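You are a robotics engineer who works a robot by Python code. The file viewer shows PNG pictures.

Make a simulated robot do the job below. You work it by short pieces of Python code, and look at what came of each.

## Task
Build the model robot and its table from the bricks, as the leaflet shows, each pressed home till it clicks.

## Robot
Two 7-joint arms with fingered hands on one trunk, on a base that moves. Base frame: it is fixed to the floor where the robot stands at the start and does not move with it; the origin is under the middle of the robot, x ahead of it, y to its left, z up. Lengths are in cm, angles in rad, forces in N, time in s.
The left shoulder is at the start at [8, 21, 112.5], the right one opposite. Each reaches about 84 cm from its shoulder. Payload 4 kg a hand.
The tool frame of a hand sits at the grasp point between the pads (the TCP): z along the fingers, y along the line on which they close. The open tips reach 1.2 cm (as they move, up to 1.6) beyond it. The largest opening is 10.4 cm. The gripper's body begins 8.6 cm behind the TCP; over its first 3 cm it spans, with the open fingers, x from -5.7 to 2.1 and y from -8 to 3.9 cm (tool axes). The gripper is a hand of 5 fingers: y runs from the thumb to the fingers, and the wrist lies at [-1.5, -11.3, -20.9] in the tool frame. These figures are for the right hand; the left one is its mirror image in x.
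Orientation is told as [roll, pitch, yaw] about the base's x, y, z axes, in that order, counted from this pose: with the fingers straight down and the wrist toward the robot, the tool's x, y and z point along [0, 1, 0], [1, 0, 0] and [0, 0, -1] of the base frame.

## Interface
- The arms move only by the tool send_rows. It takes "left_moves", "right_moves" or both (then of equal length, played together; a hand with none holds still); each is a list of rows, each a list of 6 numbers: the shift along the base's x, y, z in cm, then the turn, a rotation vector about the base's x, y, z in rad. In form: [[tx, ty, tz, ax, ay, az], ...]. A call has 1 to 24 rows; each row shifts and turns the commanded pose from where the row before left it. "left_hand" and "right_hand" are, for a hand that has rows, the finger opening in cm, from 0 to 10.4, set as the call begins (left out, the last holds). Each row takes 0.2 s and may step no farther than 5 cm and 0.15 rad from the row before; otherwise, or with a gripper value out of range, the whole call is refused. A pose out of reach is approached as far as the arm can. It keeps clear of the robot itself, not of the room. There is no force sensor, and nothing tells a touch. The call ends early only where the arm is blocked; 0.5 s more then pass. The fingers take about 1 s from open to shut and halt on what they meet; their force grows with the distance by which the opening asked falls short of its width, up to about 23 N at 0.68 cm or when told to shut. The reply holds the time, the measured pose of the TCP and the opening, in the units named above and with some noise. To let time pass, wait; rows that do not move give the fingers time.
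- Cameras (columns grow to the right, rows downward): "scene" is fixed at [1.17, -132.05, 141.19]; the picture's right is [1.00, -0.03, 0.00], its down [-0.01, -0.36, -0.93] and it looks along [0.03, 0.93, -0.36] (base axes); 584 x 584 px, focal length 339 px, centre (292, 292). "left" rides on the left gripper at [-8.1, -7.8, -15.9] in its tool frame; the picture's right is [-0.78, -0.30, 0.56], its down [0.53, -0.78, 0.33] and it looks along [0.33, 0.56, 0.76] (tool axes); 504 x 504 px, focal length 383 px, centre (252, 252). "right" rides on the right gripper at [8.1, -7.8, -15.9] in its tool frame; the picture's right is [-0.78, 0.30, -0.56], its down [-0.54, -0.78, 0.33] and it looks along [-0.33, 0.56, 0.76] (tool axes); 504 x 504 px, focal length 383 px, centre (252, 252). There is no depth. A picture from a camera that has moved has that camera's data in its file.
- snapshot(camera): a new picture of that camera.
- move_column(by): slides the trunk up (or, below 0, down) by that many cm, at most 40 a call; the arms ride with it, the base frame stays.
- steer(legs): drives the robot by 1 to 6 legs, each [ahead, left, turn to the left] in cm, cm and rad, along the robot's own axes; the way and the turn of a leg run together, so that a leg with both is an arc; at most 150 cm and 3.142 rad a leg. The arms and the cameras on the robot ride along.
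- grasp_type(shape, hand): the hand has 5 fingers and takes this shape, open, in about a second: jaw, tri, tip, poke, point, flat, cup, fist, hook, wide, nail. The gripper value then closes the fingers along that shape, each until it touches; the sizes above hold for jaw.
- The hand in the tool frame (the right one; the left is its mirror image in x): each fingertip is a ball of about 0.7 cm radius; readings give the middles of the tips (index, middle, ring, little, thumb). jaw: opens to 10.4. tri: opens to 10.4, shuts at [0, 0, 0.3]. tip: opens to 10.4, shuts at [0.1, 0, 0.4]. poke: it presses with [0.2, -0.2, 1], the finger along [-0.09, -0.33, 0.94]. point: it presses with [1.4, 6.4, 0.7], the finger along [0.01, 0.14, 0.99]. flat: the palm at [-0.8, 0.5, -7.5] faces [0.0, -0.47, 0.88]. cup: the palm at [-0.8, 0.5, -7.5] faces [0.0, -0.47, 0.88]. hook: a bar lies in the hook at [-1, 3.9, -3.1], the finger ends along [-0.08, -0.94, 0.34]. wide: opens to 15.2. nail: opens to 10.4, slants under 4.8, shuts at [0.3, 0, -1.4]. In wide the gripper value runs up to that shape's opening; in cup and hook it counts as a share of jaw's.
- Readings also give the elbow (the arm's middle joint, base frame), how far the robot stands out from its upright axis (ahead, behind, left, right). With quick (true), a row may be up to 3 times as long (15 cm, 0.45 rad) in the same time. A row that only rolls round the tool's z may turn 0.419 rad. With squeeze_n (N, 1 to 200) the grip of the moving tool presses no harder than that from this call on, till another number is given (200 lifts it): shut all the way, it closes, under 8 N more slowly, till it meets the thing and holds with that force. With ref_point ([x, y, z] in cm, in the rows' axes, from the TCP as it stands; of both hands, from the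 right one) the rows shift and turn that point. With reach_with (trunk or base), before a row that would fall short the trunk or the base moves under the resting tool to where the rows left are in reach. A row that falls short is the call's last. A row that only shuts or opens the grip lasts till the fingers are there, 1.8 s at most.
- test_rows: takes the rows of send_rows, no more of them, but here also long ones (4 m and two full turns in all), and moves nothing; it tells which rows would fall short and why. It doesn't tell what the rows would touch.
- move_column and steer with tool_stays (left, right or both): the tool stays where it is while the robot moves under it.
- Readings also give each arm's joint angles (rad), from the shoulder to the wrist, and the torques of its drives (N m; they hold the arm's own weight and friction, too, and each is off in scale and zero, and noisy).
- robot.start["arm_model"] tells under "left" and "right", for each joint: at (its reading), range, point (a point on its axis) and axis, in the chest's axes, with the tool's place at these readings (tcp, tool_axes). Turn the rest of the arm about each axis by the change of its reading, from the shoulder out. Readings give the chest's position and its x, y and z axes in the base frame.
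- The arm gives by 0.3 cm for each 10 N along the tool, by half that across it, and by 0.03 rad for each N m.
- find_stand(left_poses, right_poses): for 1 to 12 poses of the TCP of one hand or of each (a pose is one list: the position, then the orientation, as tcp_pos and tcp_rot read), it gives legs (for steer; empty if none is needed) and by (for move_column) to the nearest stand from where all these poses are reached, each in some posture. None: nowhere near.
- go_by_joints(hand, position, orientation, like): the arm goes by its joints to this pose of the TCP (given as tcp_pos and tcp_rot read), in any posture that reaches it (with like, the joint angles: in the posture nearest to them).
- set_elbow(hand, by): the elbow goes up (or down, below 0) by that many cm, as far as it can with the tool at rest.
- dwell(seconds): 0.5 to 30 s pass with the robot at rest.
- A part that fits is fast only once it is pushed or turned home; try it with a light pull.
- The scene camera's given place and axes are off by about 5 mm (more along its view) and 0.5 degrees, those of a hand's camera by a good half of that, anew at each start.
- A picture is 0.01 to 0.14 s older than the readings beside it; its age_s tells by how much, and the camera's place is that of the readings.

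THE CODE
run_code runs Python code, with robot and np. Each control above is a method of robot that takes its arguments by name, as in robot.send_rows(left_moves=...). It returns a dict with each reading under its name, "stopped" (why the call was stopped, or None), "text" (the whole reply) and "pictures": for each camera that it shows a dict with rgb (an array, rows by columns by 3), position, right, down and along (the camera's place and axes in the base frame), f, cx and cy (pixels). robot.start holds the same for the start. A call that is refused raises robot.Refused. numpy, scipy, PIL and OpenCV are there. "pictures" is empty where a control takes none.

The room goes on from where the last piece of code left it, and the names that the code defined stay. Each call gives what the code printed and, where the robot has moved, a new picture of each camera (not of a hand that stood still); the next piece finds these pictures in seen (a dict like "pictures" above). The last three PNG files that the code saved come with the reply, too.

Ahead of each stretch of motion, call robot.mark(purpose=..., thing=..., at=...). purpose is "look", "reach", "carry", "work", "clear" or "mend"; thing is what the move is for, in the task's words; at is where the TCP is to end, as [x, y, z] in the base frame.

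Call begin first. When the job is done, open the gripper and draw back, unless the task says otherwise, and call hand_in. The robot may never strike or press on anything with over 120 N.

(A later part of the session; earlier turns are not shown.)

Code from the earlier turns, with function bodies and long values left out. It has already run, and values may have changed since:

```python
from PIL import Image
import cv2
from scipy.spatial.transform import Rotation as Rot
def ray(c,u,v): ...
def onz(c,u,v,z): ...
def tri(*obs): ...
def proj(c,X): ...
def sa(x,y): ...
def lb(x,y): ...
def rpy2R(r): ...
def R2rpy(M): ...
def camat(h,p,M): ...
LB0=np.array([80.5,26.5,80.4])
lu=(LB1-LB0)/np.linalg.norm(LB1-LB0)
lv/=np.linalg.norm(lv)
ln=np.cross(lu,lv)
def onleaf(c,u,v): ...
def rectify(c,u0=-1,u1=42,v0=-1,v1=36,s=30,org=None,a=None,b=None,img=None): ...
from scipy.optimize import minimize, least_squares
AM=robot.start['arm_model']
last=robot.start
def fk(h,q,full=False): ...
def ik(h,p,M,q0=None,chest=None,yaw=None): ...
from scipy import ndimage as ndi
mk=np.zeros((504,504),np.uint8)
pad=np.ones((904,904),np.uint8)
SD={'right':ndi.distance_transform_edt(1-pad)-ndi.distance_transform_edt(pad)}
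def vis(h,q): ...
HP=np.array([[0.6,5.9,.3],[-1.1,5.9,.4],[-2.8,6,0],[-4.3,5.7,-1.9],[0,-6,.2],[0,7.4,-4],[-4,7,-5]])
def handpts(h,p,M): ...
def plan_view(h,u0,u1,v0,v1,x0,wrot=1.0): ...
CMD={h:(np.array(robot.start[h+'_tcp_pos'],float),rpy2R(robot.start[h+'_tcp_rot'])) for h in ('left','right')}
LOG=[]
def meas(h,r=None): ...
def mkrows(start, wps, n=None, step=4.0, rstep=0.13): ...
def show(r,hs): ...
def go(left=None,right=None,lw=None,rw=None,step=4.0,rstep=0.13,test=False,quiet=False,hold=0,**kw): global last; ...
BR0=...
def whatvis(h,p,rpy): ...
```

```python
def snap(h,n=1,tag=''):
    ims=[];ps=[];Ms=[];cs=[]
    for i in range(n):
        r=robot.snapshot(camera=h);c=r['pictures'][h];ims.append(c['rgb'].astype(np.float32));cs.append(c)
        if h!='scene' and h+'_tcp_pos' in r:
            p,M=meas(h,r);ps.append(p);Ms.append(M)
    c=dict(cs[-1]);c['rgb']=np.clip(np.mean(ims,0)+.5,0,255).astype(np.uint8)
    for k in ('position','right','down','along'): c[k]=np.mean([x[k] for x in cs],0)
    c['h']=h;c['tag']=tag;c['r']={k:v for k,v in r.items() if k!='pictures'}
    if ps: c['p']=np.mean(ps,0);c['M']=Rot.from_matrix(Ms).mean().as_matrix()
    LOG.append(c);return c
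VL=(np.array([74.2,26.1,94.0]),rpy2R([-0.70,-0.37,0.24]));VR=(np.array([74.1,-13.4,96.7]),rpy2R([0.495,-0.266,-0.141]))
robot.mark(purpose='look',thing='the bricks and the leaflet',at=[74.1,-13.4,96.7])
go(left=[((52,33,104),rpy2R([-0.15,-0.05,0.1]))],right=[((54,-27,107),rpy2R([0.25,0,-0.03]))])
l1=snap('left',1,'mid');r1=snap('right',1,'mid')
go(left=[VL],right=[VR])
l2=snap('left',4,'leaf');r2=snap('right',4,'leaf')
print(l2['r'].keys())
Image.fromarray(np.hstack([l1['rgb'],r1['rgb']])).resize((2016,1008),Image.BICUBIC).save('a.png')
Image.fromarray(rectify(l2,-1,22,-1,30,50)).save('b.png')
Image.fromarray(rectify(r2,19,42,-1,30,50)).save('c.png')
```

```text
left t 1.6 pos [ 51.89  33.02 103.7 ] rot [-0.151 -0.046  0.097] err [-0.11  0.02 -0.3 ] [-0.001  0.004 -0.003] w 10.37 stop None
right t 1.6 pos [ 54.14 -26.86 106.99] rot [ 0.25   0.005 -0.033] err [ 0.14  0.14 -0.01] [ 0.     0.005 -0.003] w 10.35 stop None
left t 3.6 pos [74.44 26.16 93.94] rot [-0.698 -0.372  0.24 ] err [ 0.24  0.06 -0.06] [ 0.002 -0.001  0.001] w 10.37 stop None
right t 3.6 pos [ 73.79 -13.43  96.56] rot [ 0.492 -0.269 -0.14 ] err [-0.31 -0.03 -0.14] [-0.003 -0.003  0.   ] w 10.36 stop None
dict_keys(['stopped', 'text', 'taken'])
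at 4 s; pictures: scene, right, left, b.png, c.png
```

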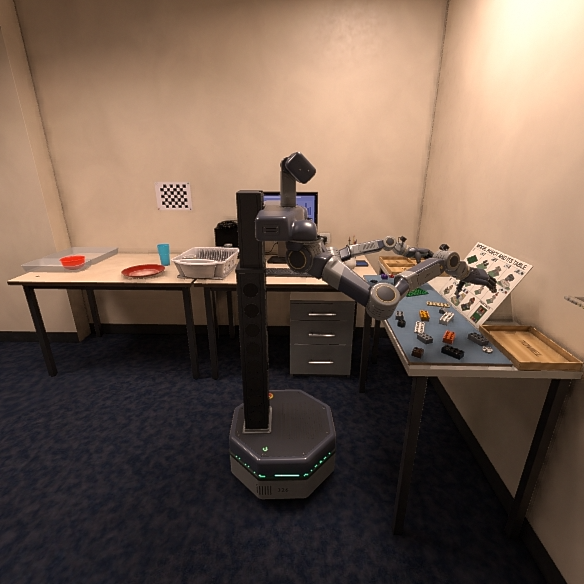

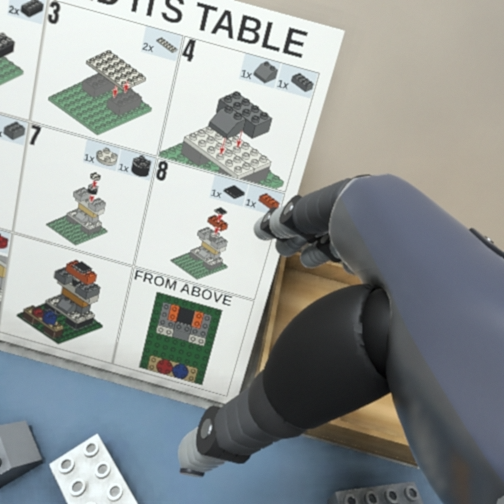

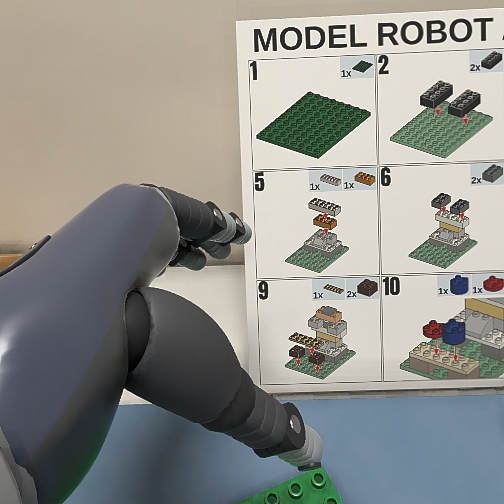

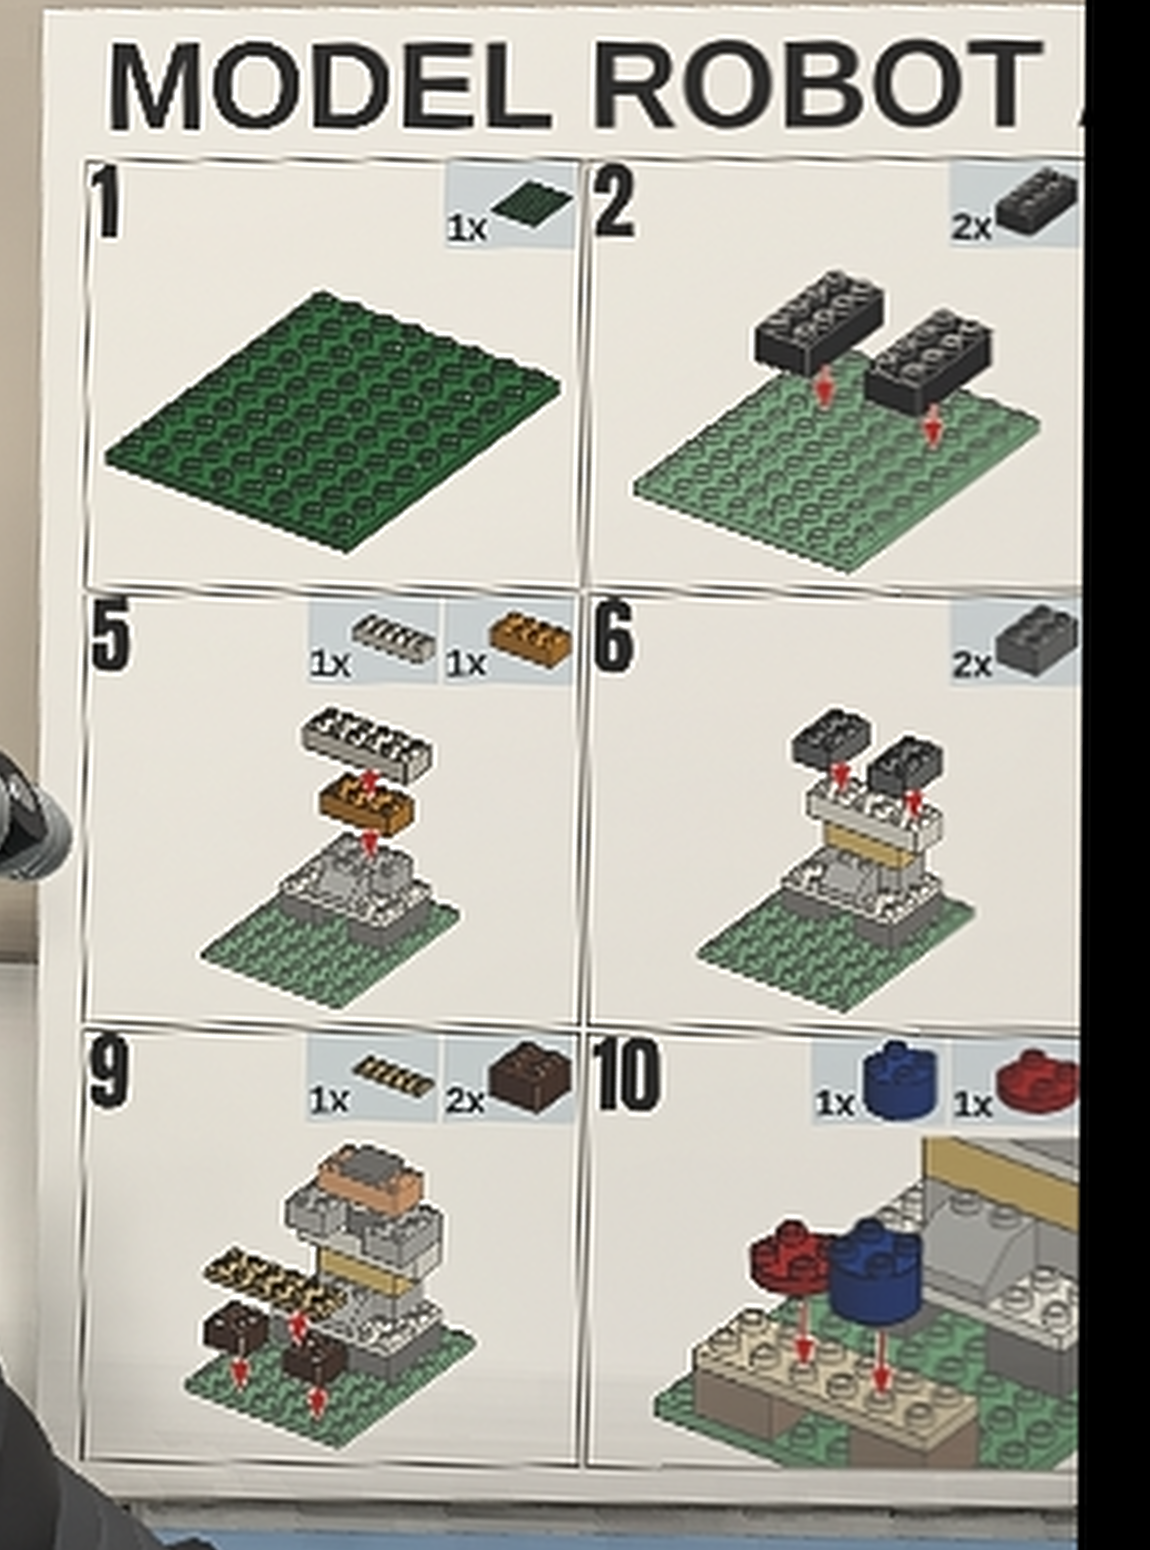

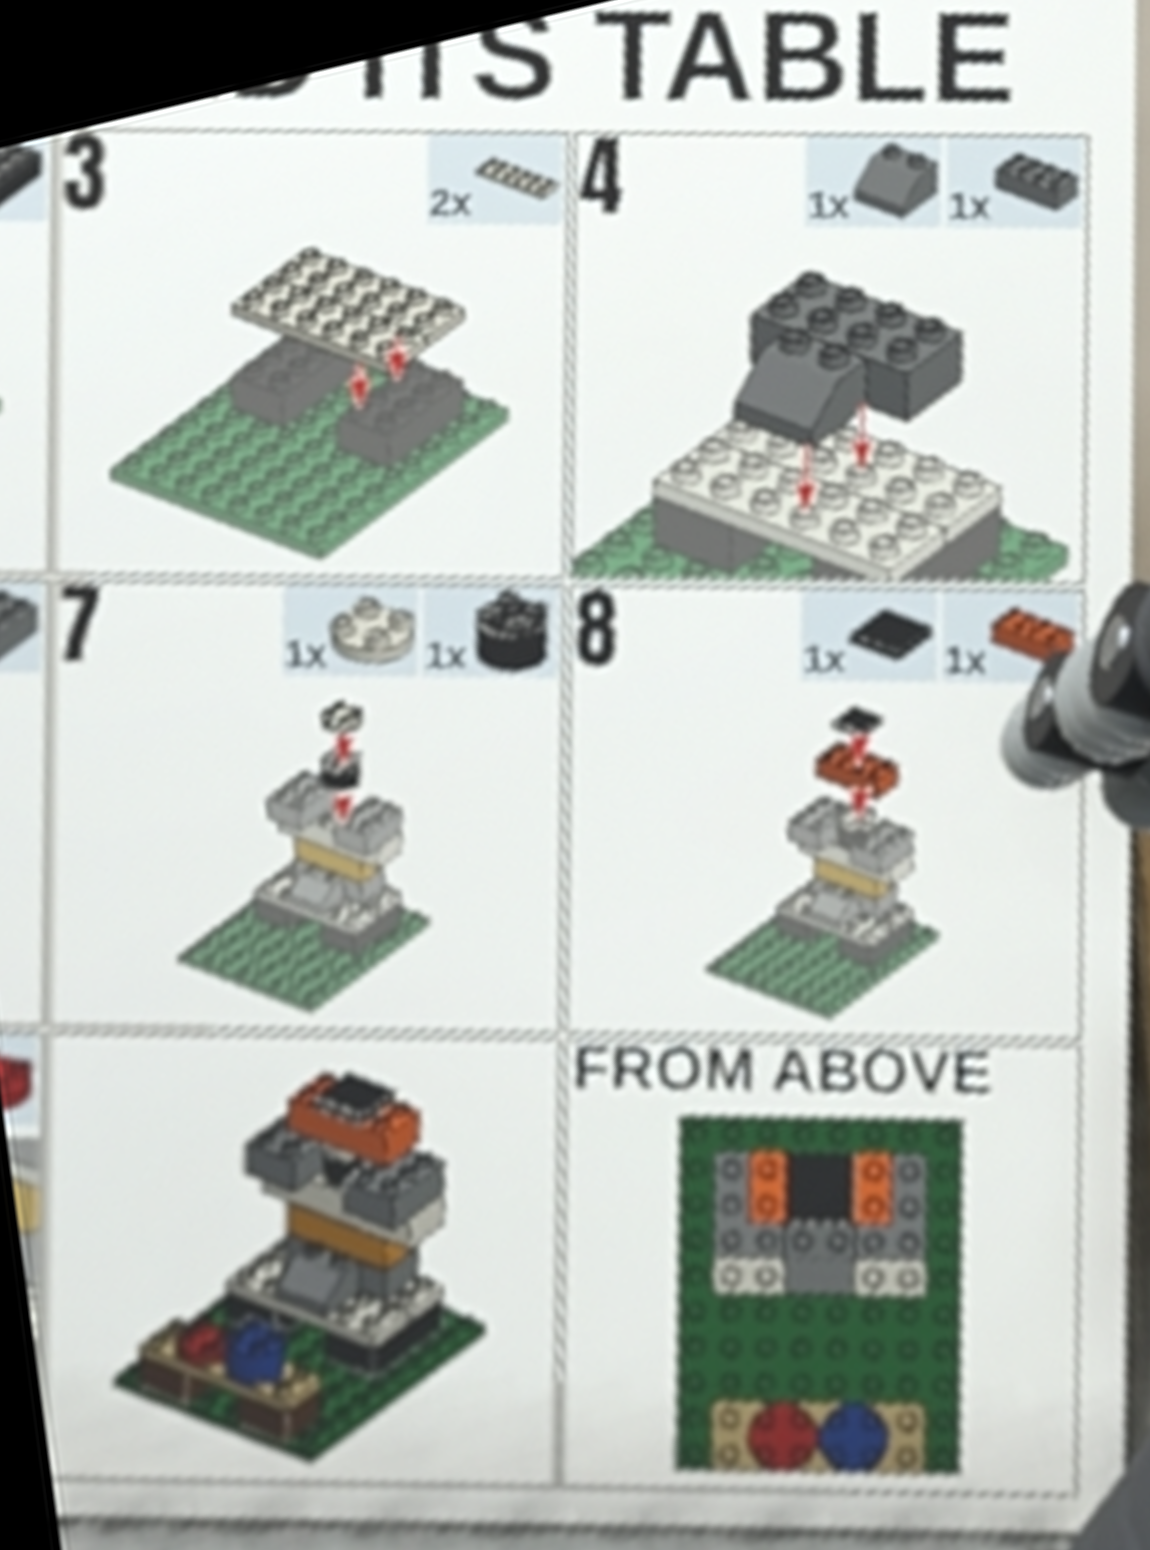

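View /workdir/runs/start0/a.png

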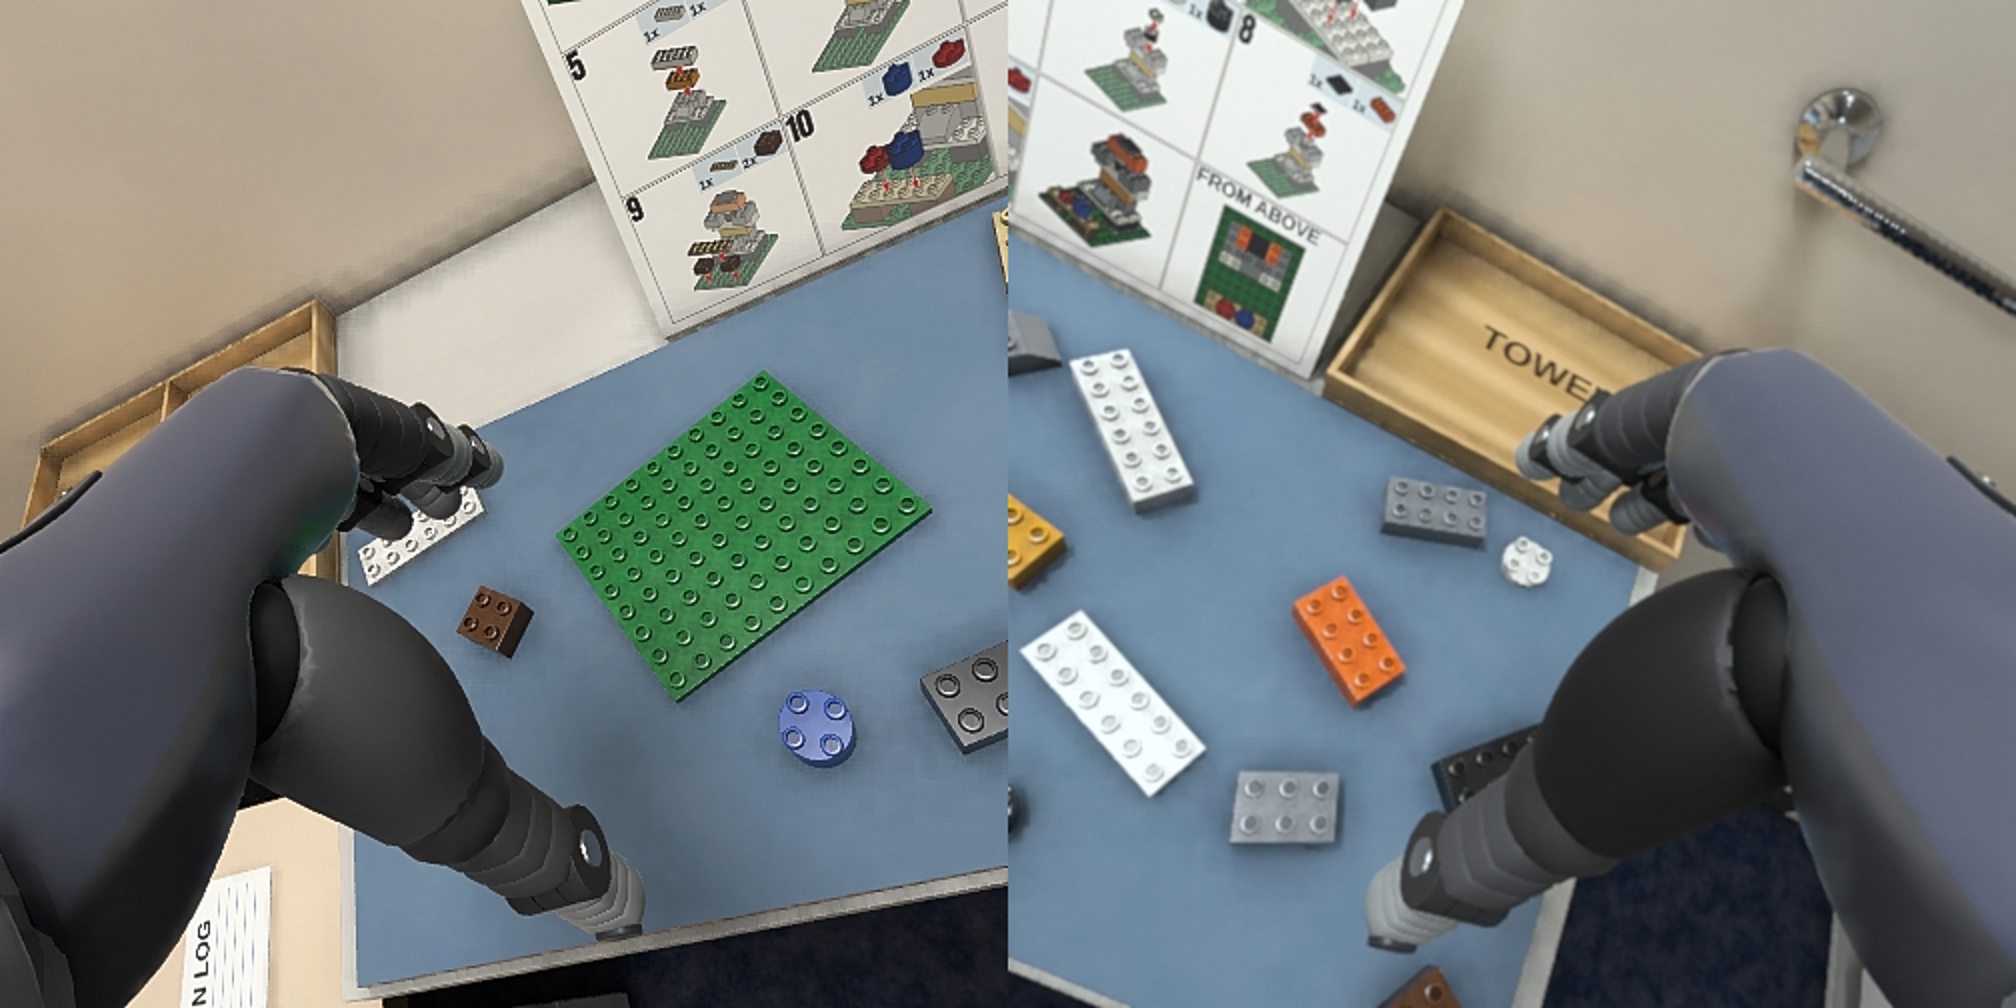

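```python
print(l2['r'])
for h in ('left','right'):
    cs=[robot.snapshot(camera=h)['pictures'][h] for i in range(8)]
    print(np.array([np.r_[c['position'],c['along'],c['right']] for c in cs]))
    print(np.std([c['rgb'].astype(float) for c in cs],0).mean())
print(last['text'])
Image.fromarray(rectify(r2,20,41,0,10,80)).save('a.png')
Image.fromarray(rectify(l2,0,21,0,18.5,75)).save('b.png')
```

```text
{'stopped': None, 'text': 'taken', 'taken': ''}
[[ 60.32   26.96  107.31    0.84   -0.037  -0.541  -0.068  -0.997  -0.038]
 [ 60.32   26.96  107.31    0.84   -0.037  -0.541  -0.068  -0.997  -0.038]
 [ 60.32   26.96  107.31    0.84   -0.037  -0.541  -0.068  -0.997  -0.038]
 [ 60.32   26.96  107.31    0.84   -0.037  -0.541  -0.068  -0.997  -0.038]
 [ 60.32   26.96  107.31    0.84   -0.037  -0.541  -0.068  -0.997  -0.038]
 [ 60.32   26.96  107.31    0.84   -0.037  -0.541  -0.068  -0.997  -0.038]
 [ 60.32   26.96  107.31    0.84   -0.037  -0.541  -0.068  -0.997  -0.038]
 [ 60.32   26.96  107.31    0.84   -0.037  -0.541  -0.068  -0.997  -0.038]]
6.945004544960484
[[ 61.47  -11.92  111.87    0.758  -0.04   -0.651   0.118  -0.973   0.197]
 [ 61.47  -11.92  111.87    0.758  -0.04   -0.651   0.118  -0.973   0.197]
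 [ 61.47  -11.92  111.87    0.758  -0.04   -0.651   0.118  -0.973   0.197]
 [ 61.47  -11.92  111.87    0.758  -0.04   -0.651   0.118  -0.973   0.197]
 [ 61.47  -11.92  111.87    0.758  -0.04   -0.651   0.118  -0.973   0.197]
 [ 61.47  -11.92  111.87    0.758  -0.04   -0.651   0.118  -0.973   0.197]
 [ 61.47  -11.92  111.87    0.758  -0.04   -0.651   0.118  -0.973   0.197]
 [ 61.47  -11.92  111.87    0.758  -0.04   -0.651   0.118  -0.973   0.197]]
6.496922781419514
t: 3.6
left_tcp_pos: [74.44, 26.16, 93.94]
left_tcp_rot: [-0.698, -0.372, 0.24]
left_grip_width: 10.37
left_shape: jaw
left_fingertips: [[-0.57, 5.78, 0.29], [1.1, 5.81, 0.39], [2.79, 5.95, 0.01], [4.31, 5.72, -1.88], [0.02, -5.85, 0.27]]
left_joint angles: [0.707, 1.038, -0.866, 1.025, 1.244, -0.651, 0.162]
left_joint torques: [-0.81, 15.79, 3.99, 5.43, 0.38, 1.12, -0.05]
left_elbow: [26.12, 38.61, 96.24]
right_tcp_pos: [73.79, -13.43, 96.56]
right_tcp_rot: [0.492, -0.269, -0.14]
right_grip_width: 10.36
right_shape: jaw
right_fingertips: [[0.61, 5.79, 0.29], [-1.13, 5.86, 0.33], [-2.79, 5.89, 0.05], [-4.29, 5.69, -1.89], [-0.04, -5.93, 0.21]]
right_joint angles: [0.517, 1.236, -1.065, 1.134, 0.878, -0.831, 0.737]
right_joint torques: [0.17, 15.31, 4.14, 2.73, -0.23, 1.08, 0.03]
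right_elbow: [31.3, -36.78, 101.63]
left joints allow a turn about the tool's z of: [0.873, -1.92]
right joints allow a turn about the tool's z of: [1.571, -1.222]
trunk travel left (down, up): [-50.0, 34.0]
robot x, y, heading: [-0.28, 0.01, 0.002]
stands out: [81.0, 27.0, 45.6, 43.9]
chest position: [0.34, 0.05, 112.41]
chest axes: [[1.0, 0.0, -0.0028], [0.0, 1.0, -0.0002], [0.0028, 0.0002, 1.0]]
at 4 s; pictures: a.png, b.png
```

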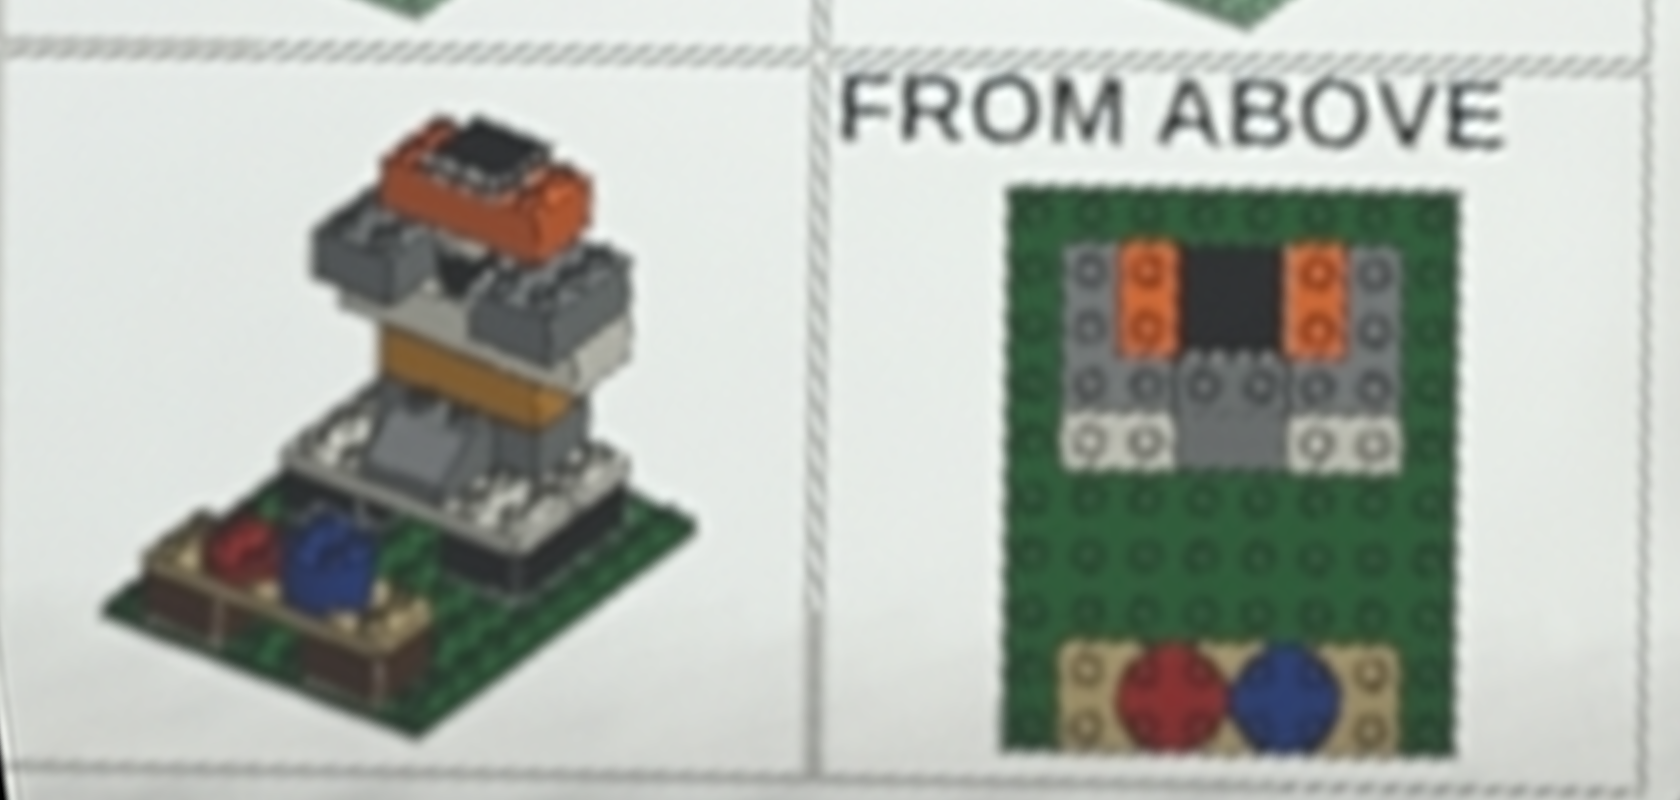

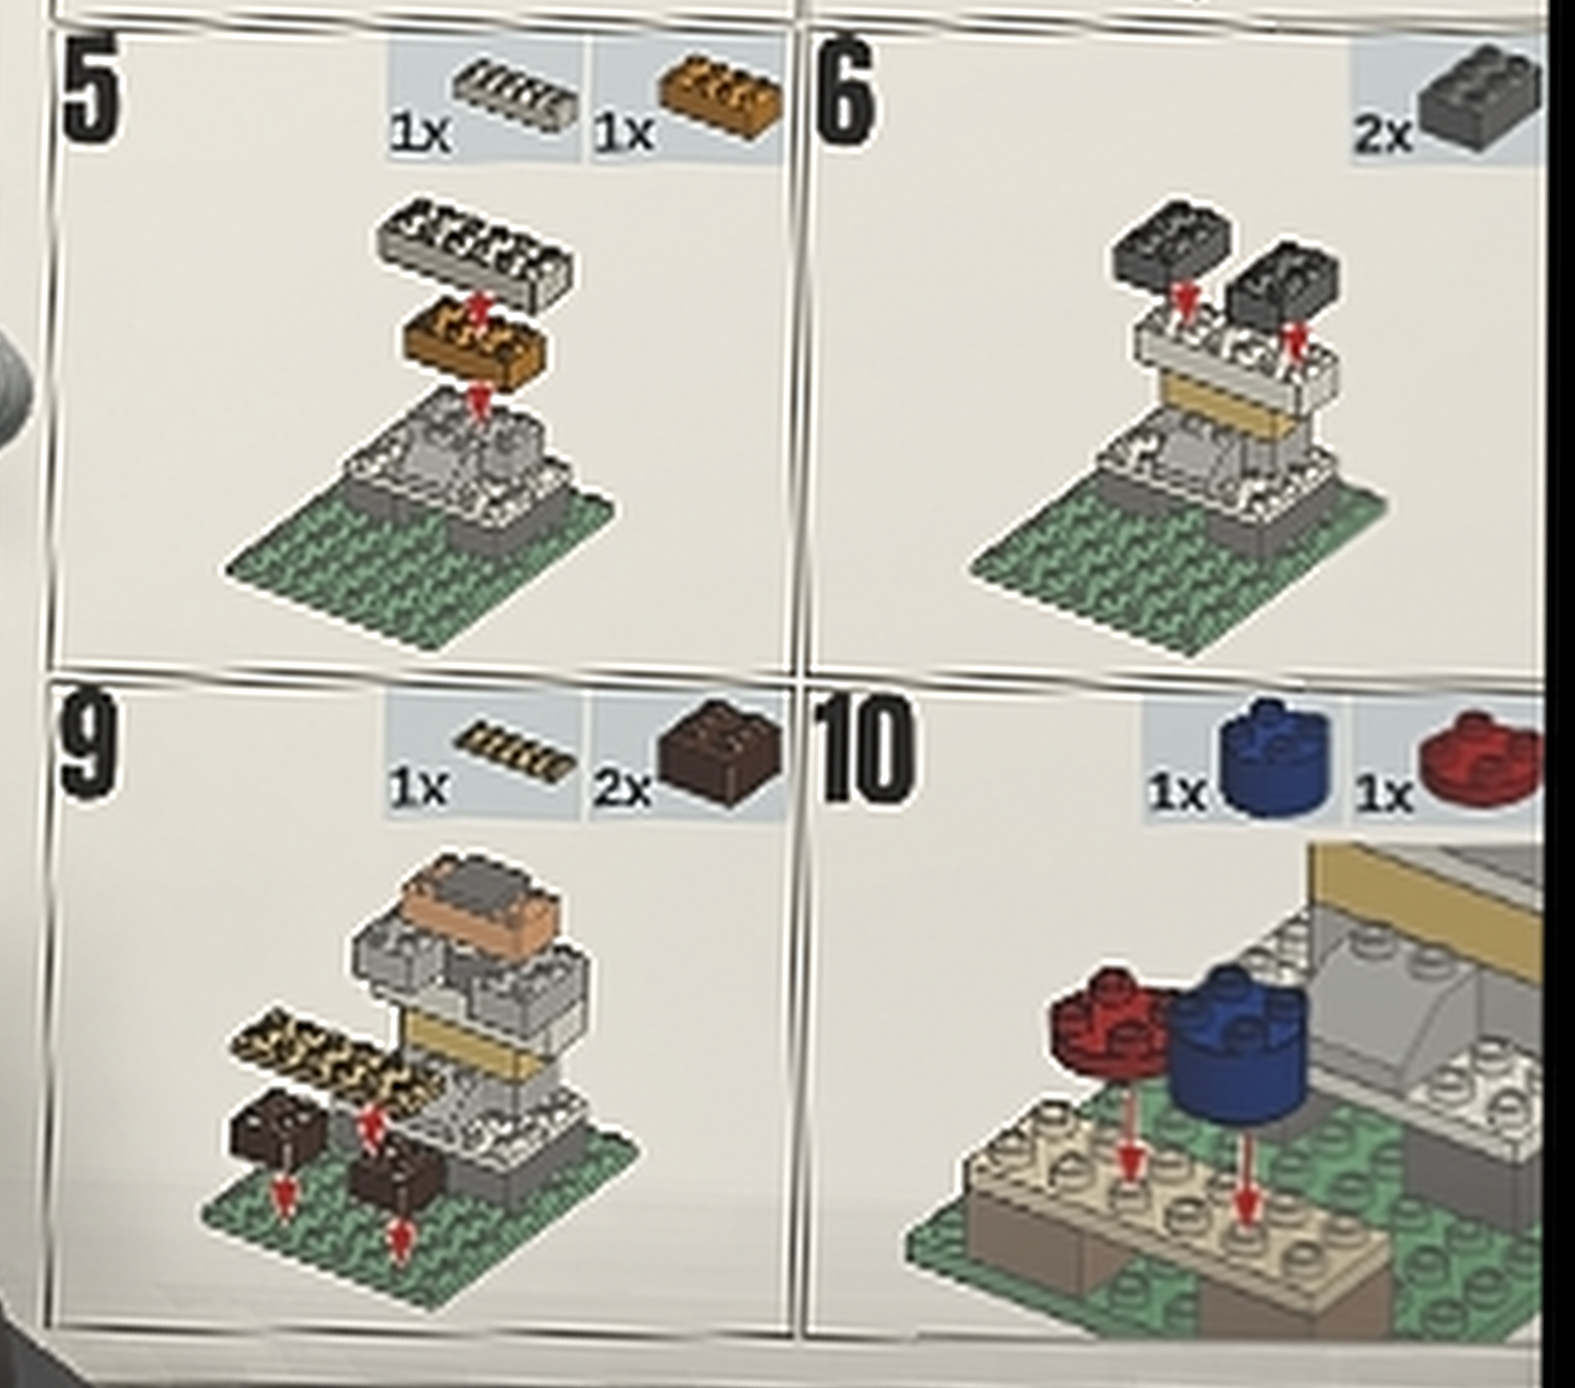

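```python
import time, os
print(os.cpu_count())
def crop(c,x0,y0,x1,y1,s,gamma=1):
    im=c['rgb'][y0:y1,x0:x1]
    if gamma!=1: im=(255*(im/255.)**gamma).astype(np.uint8)
    return cv2.resize(im,None,fx=s,fy=s,interpolation=cv2.INTER_CUBIC)
Image.fromarray(crop(l1,260,170,504,400,6)).save('a.png')
Image.fromarray(crop(r1,0,140,290,440,5)).save('b.png')
Image.fromarray(np.hstack([crop(r2,0,404,150,504,6),crop(l2,240,404,350,504,6)])).save('c.png')
```

```text
2
at 4 s; pictures: a.png, b.png, c.png
```

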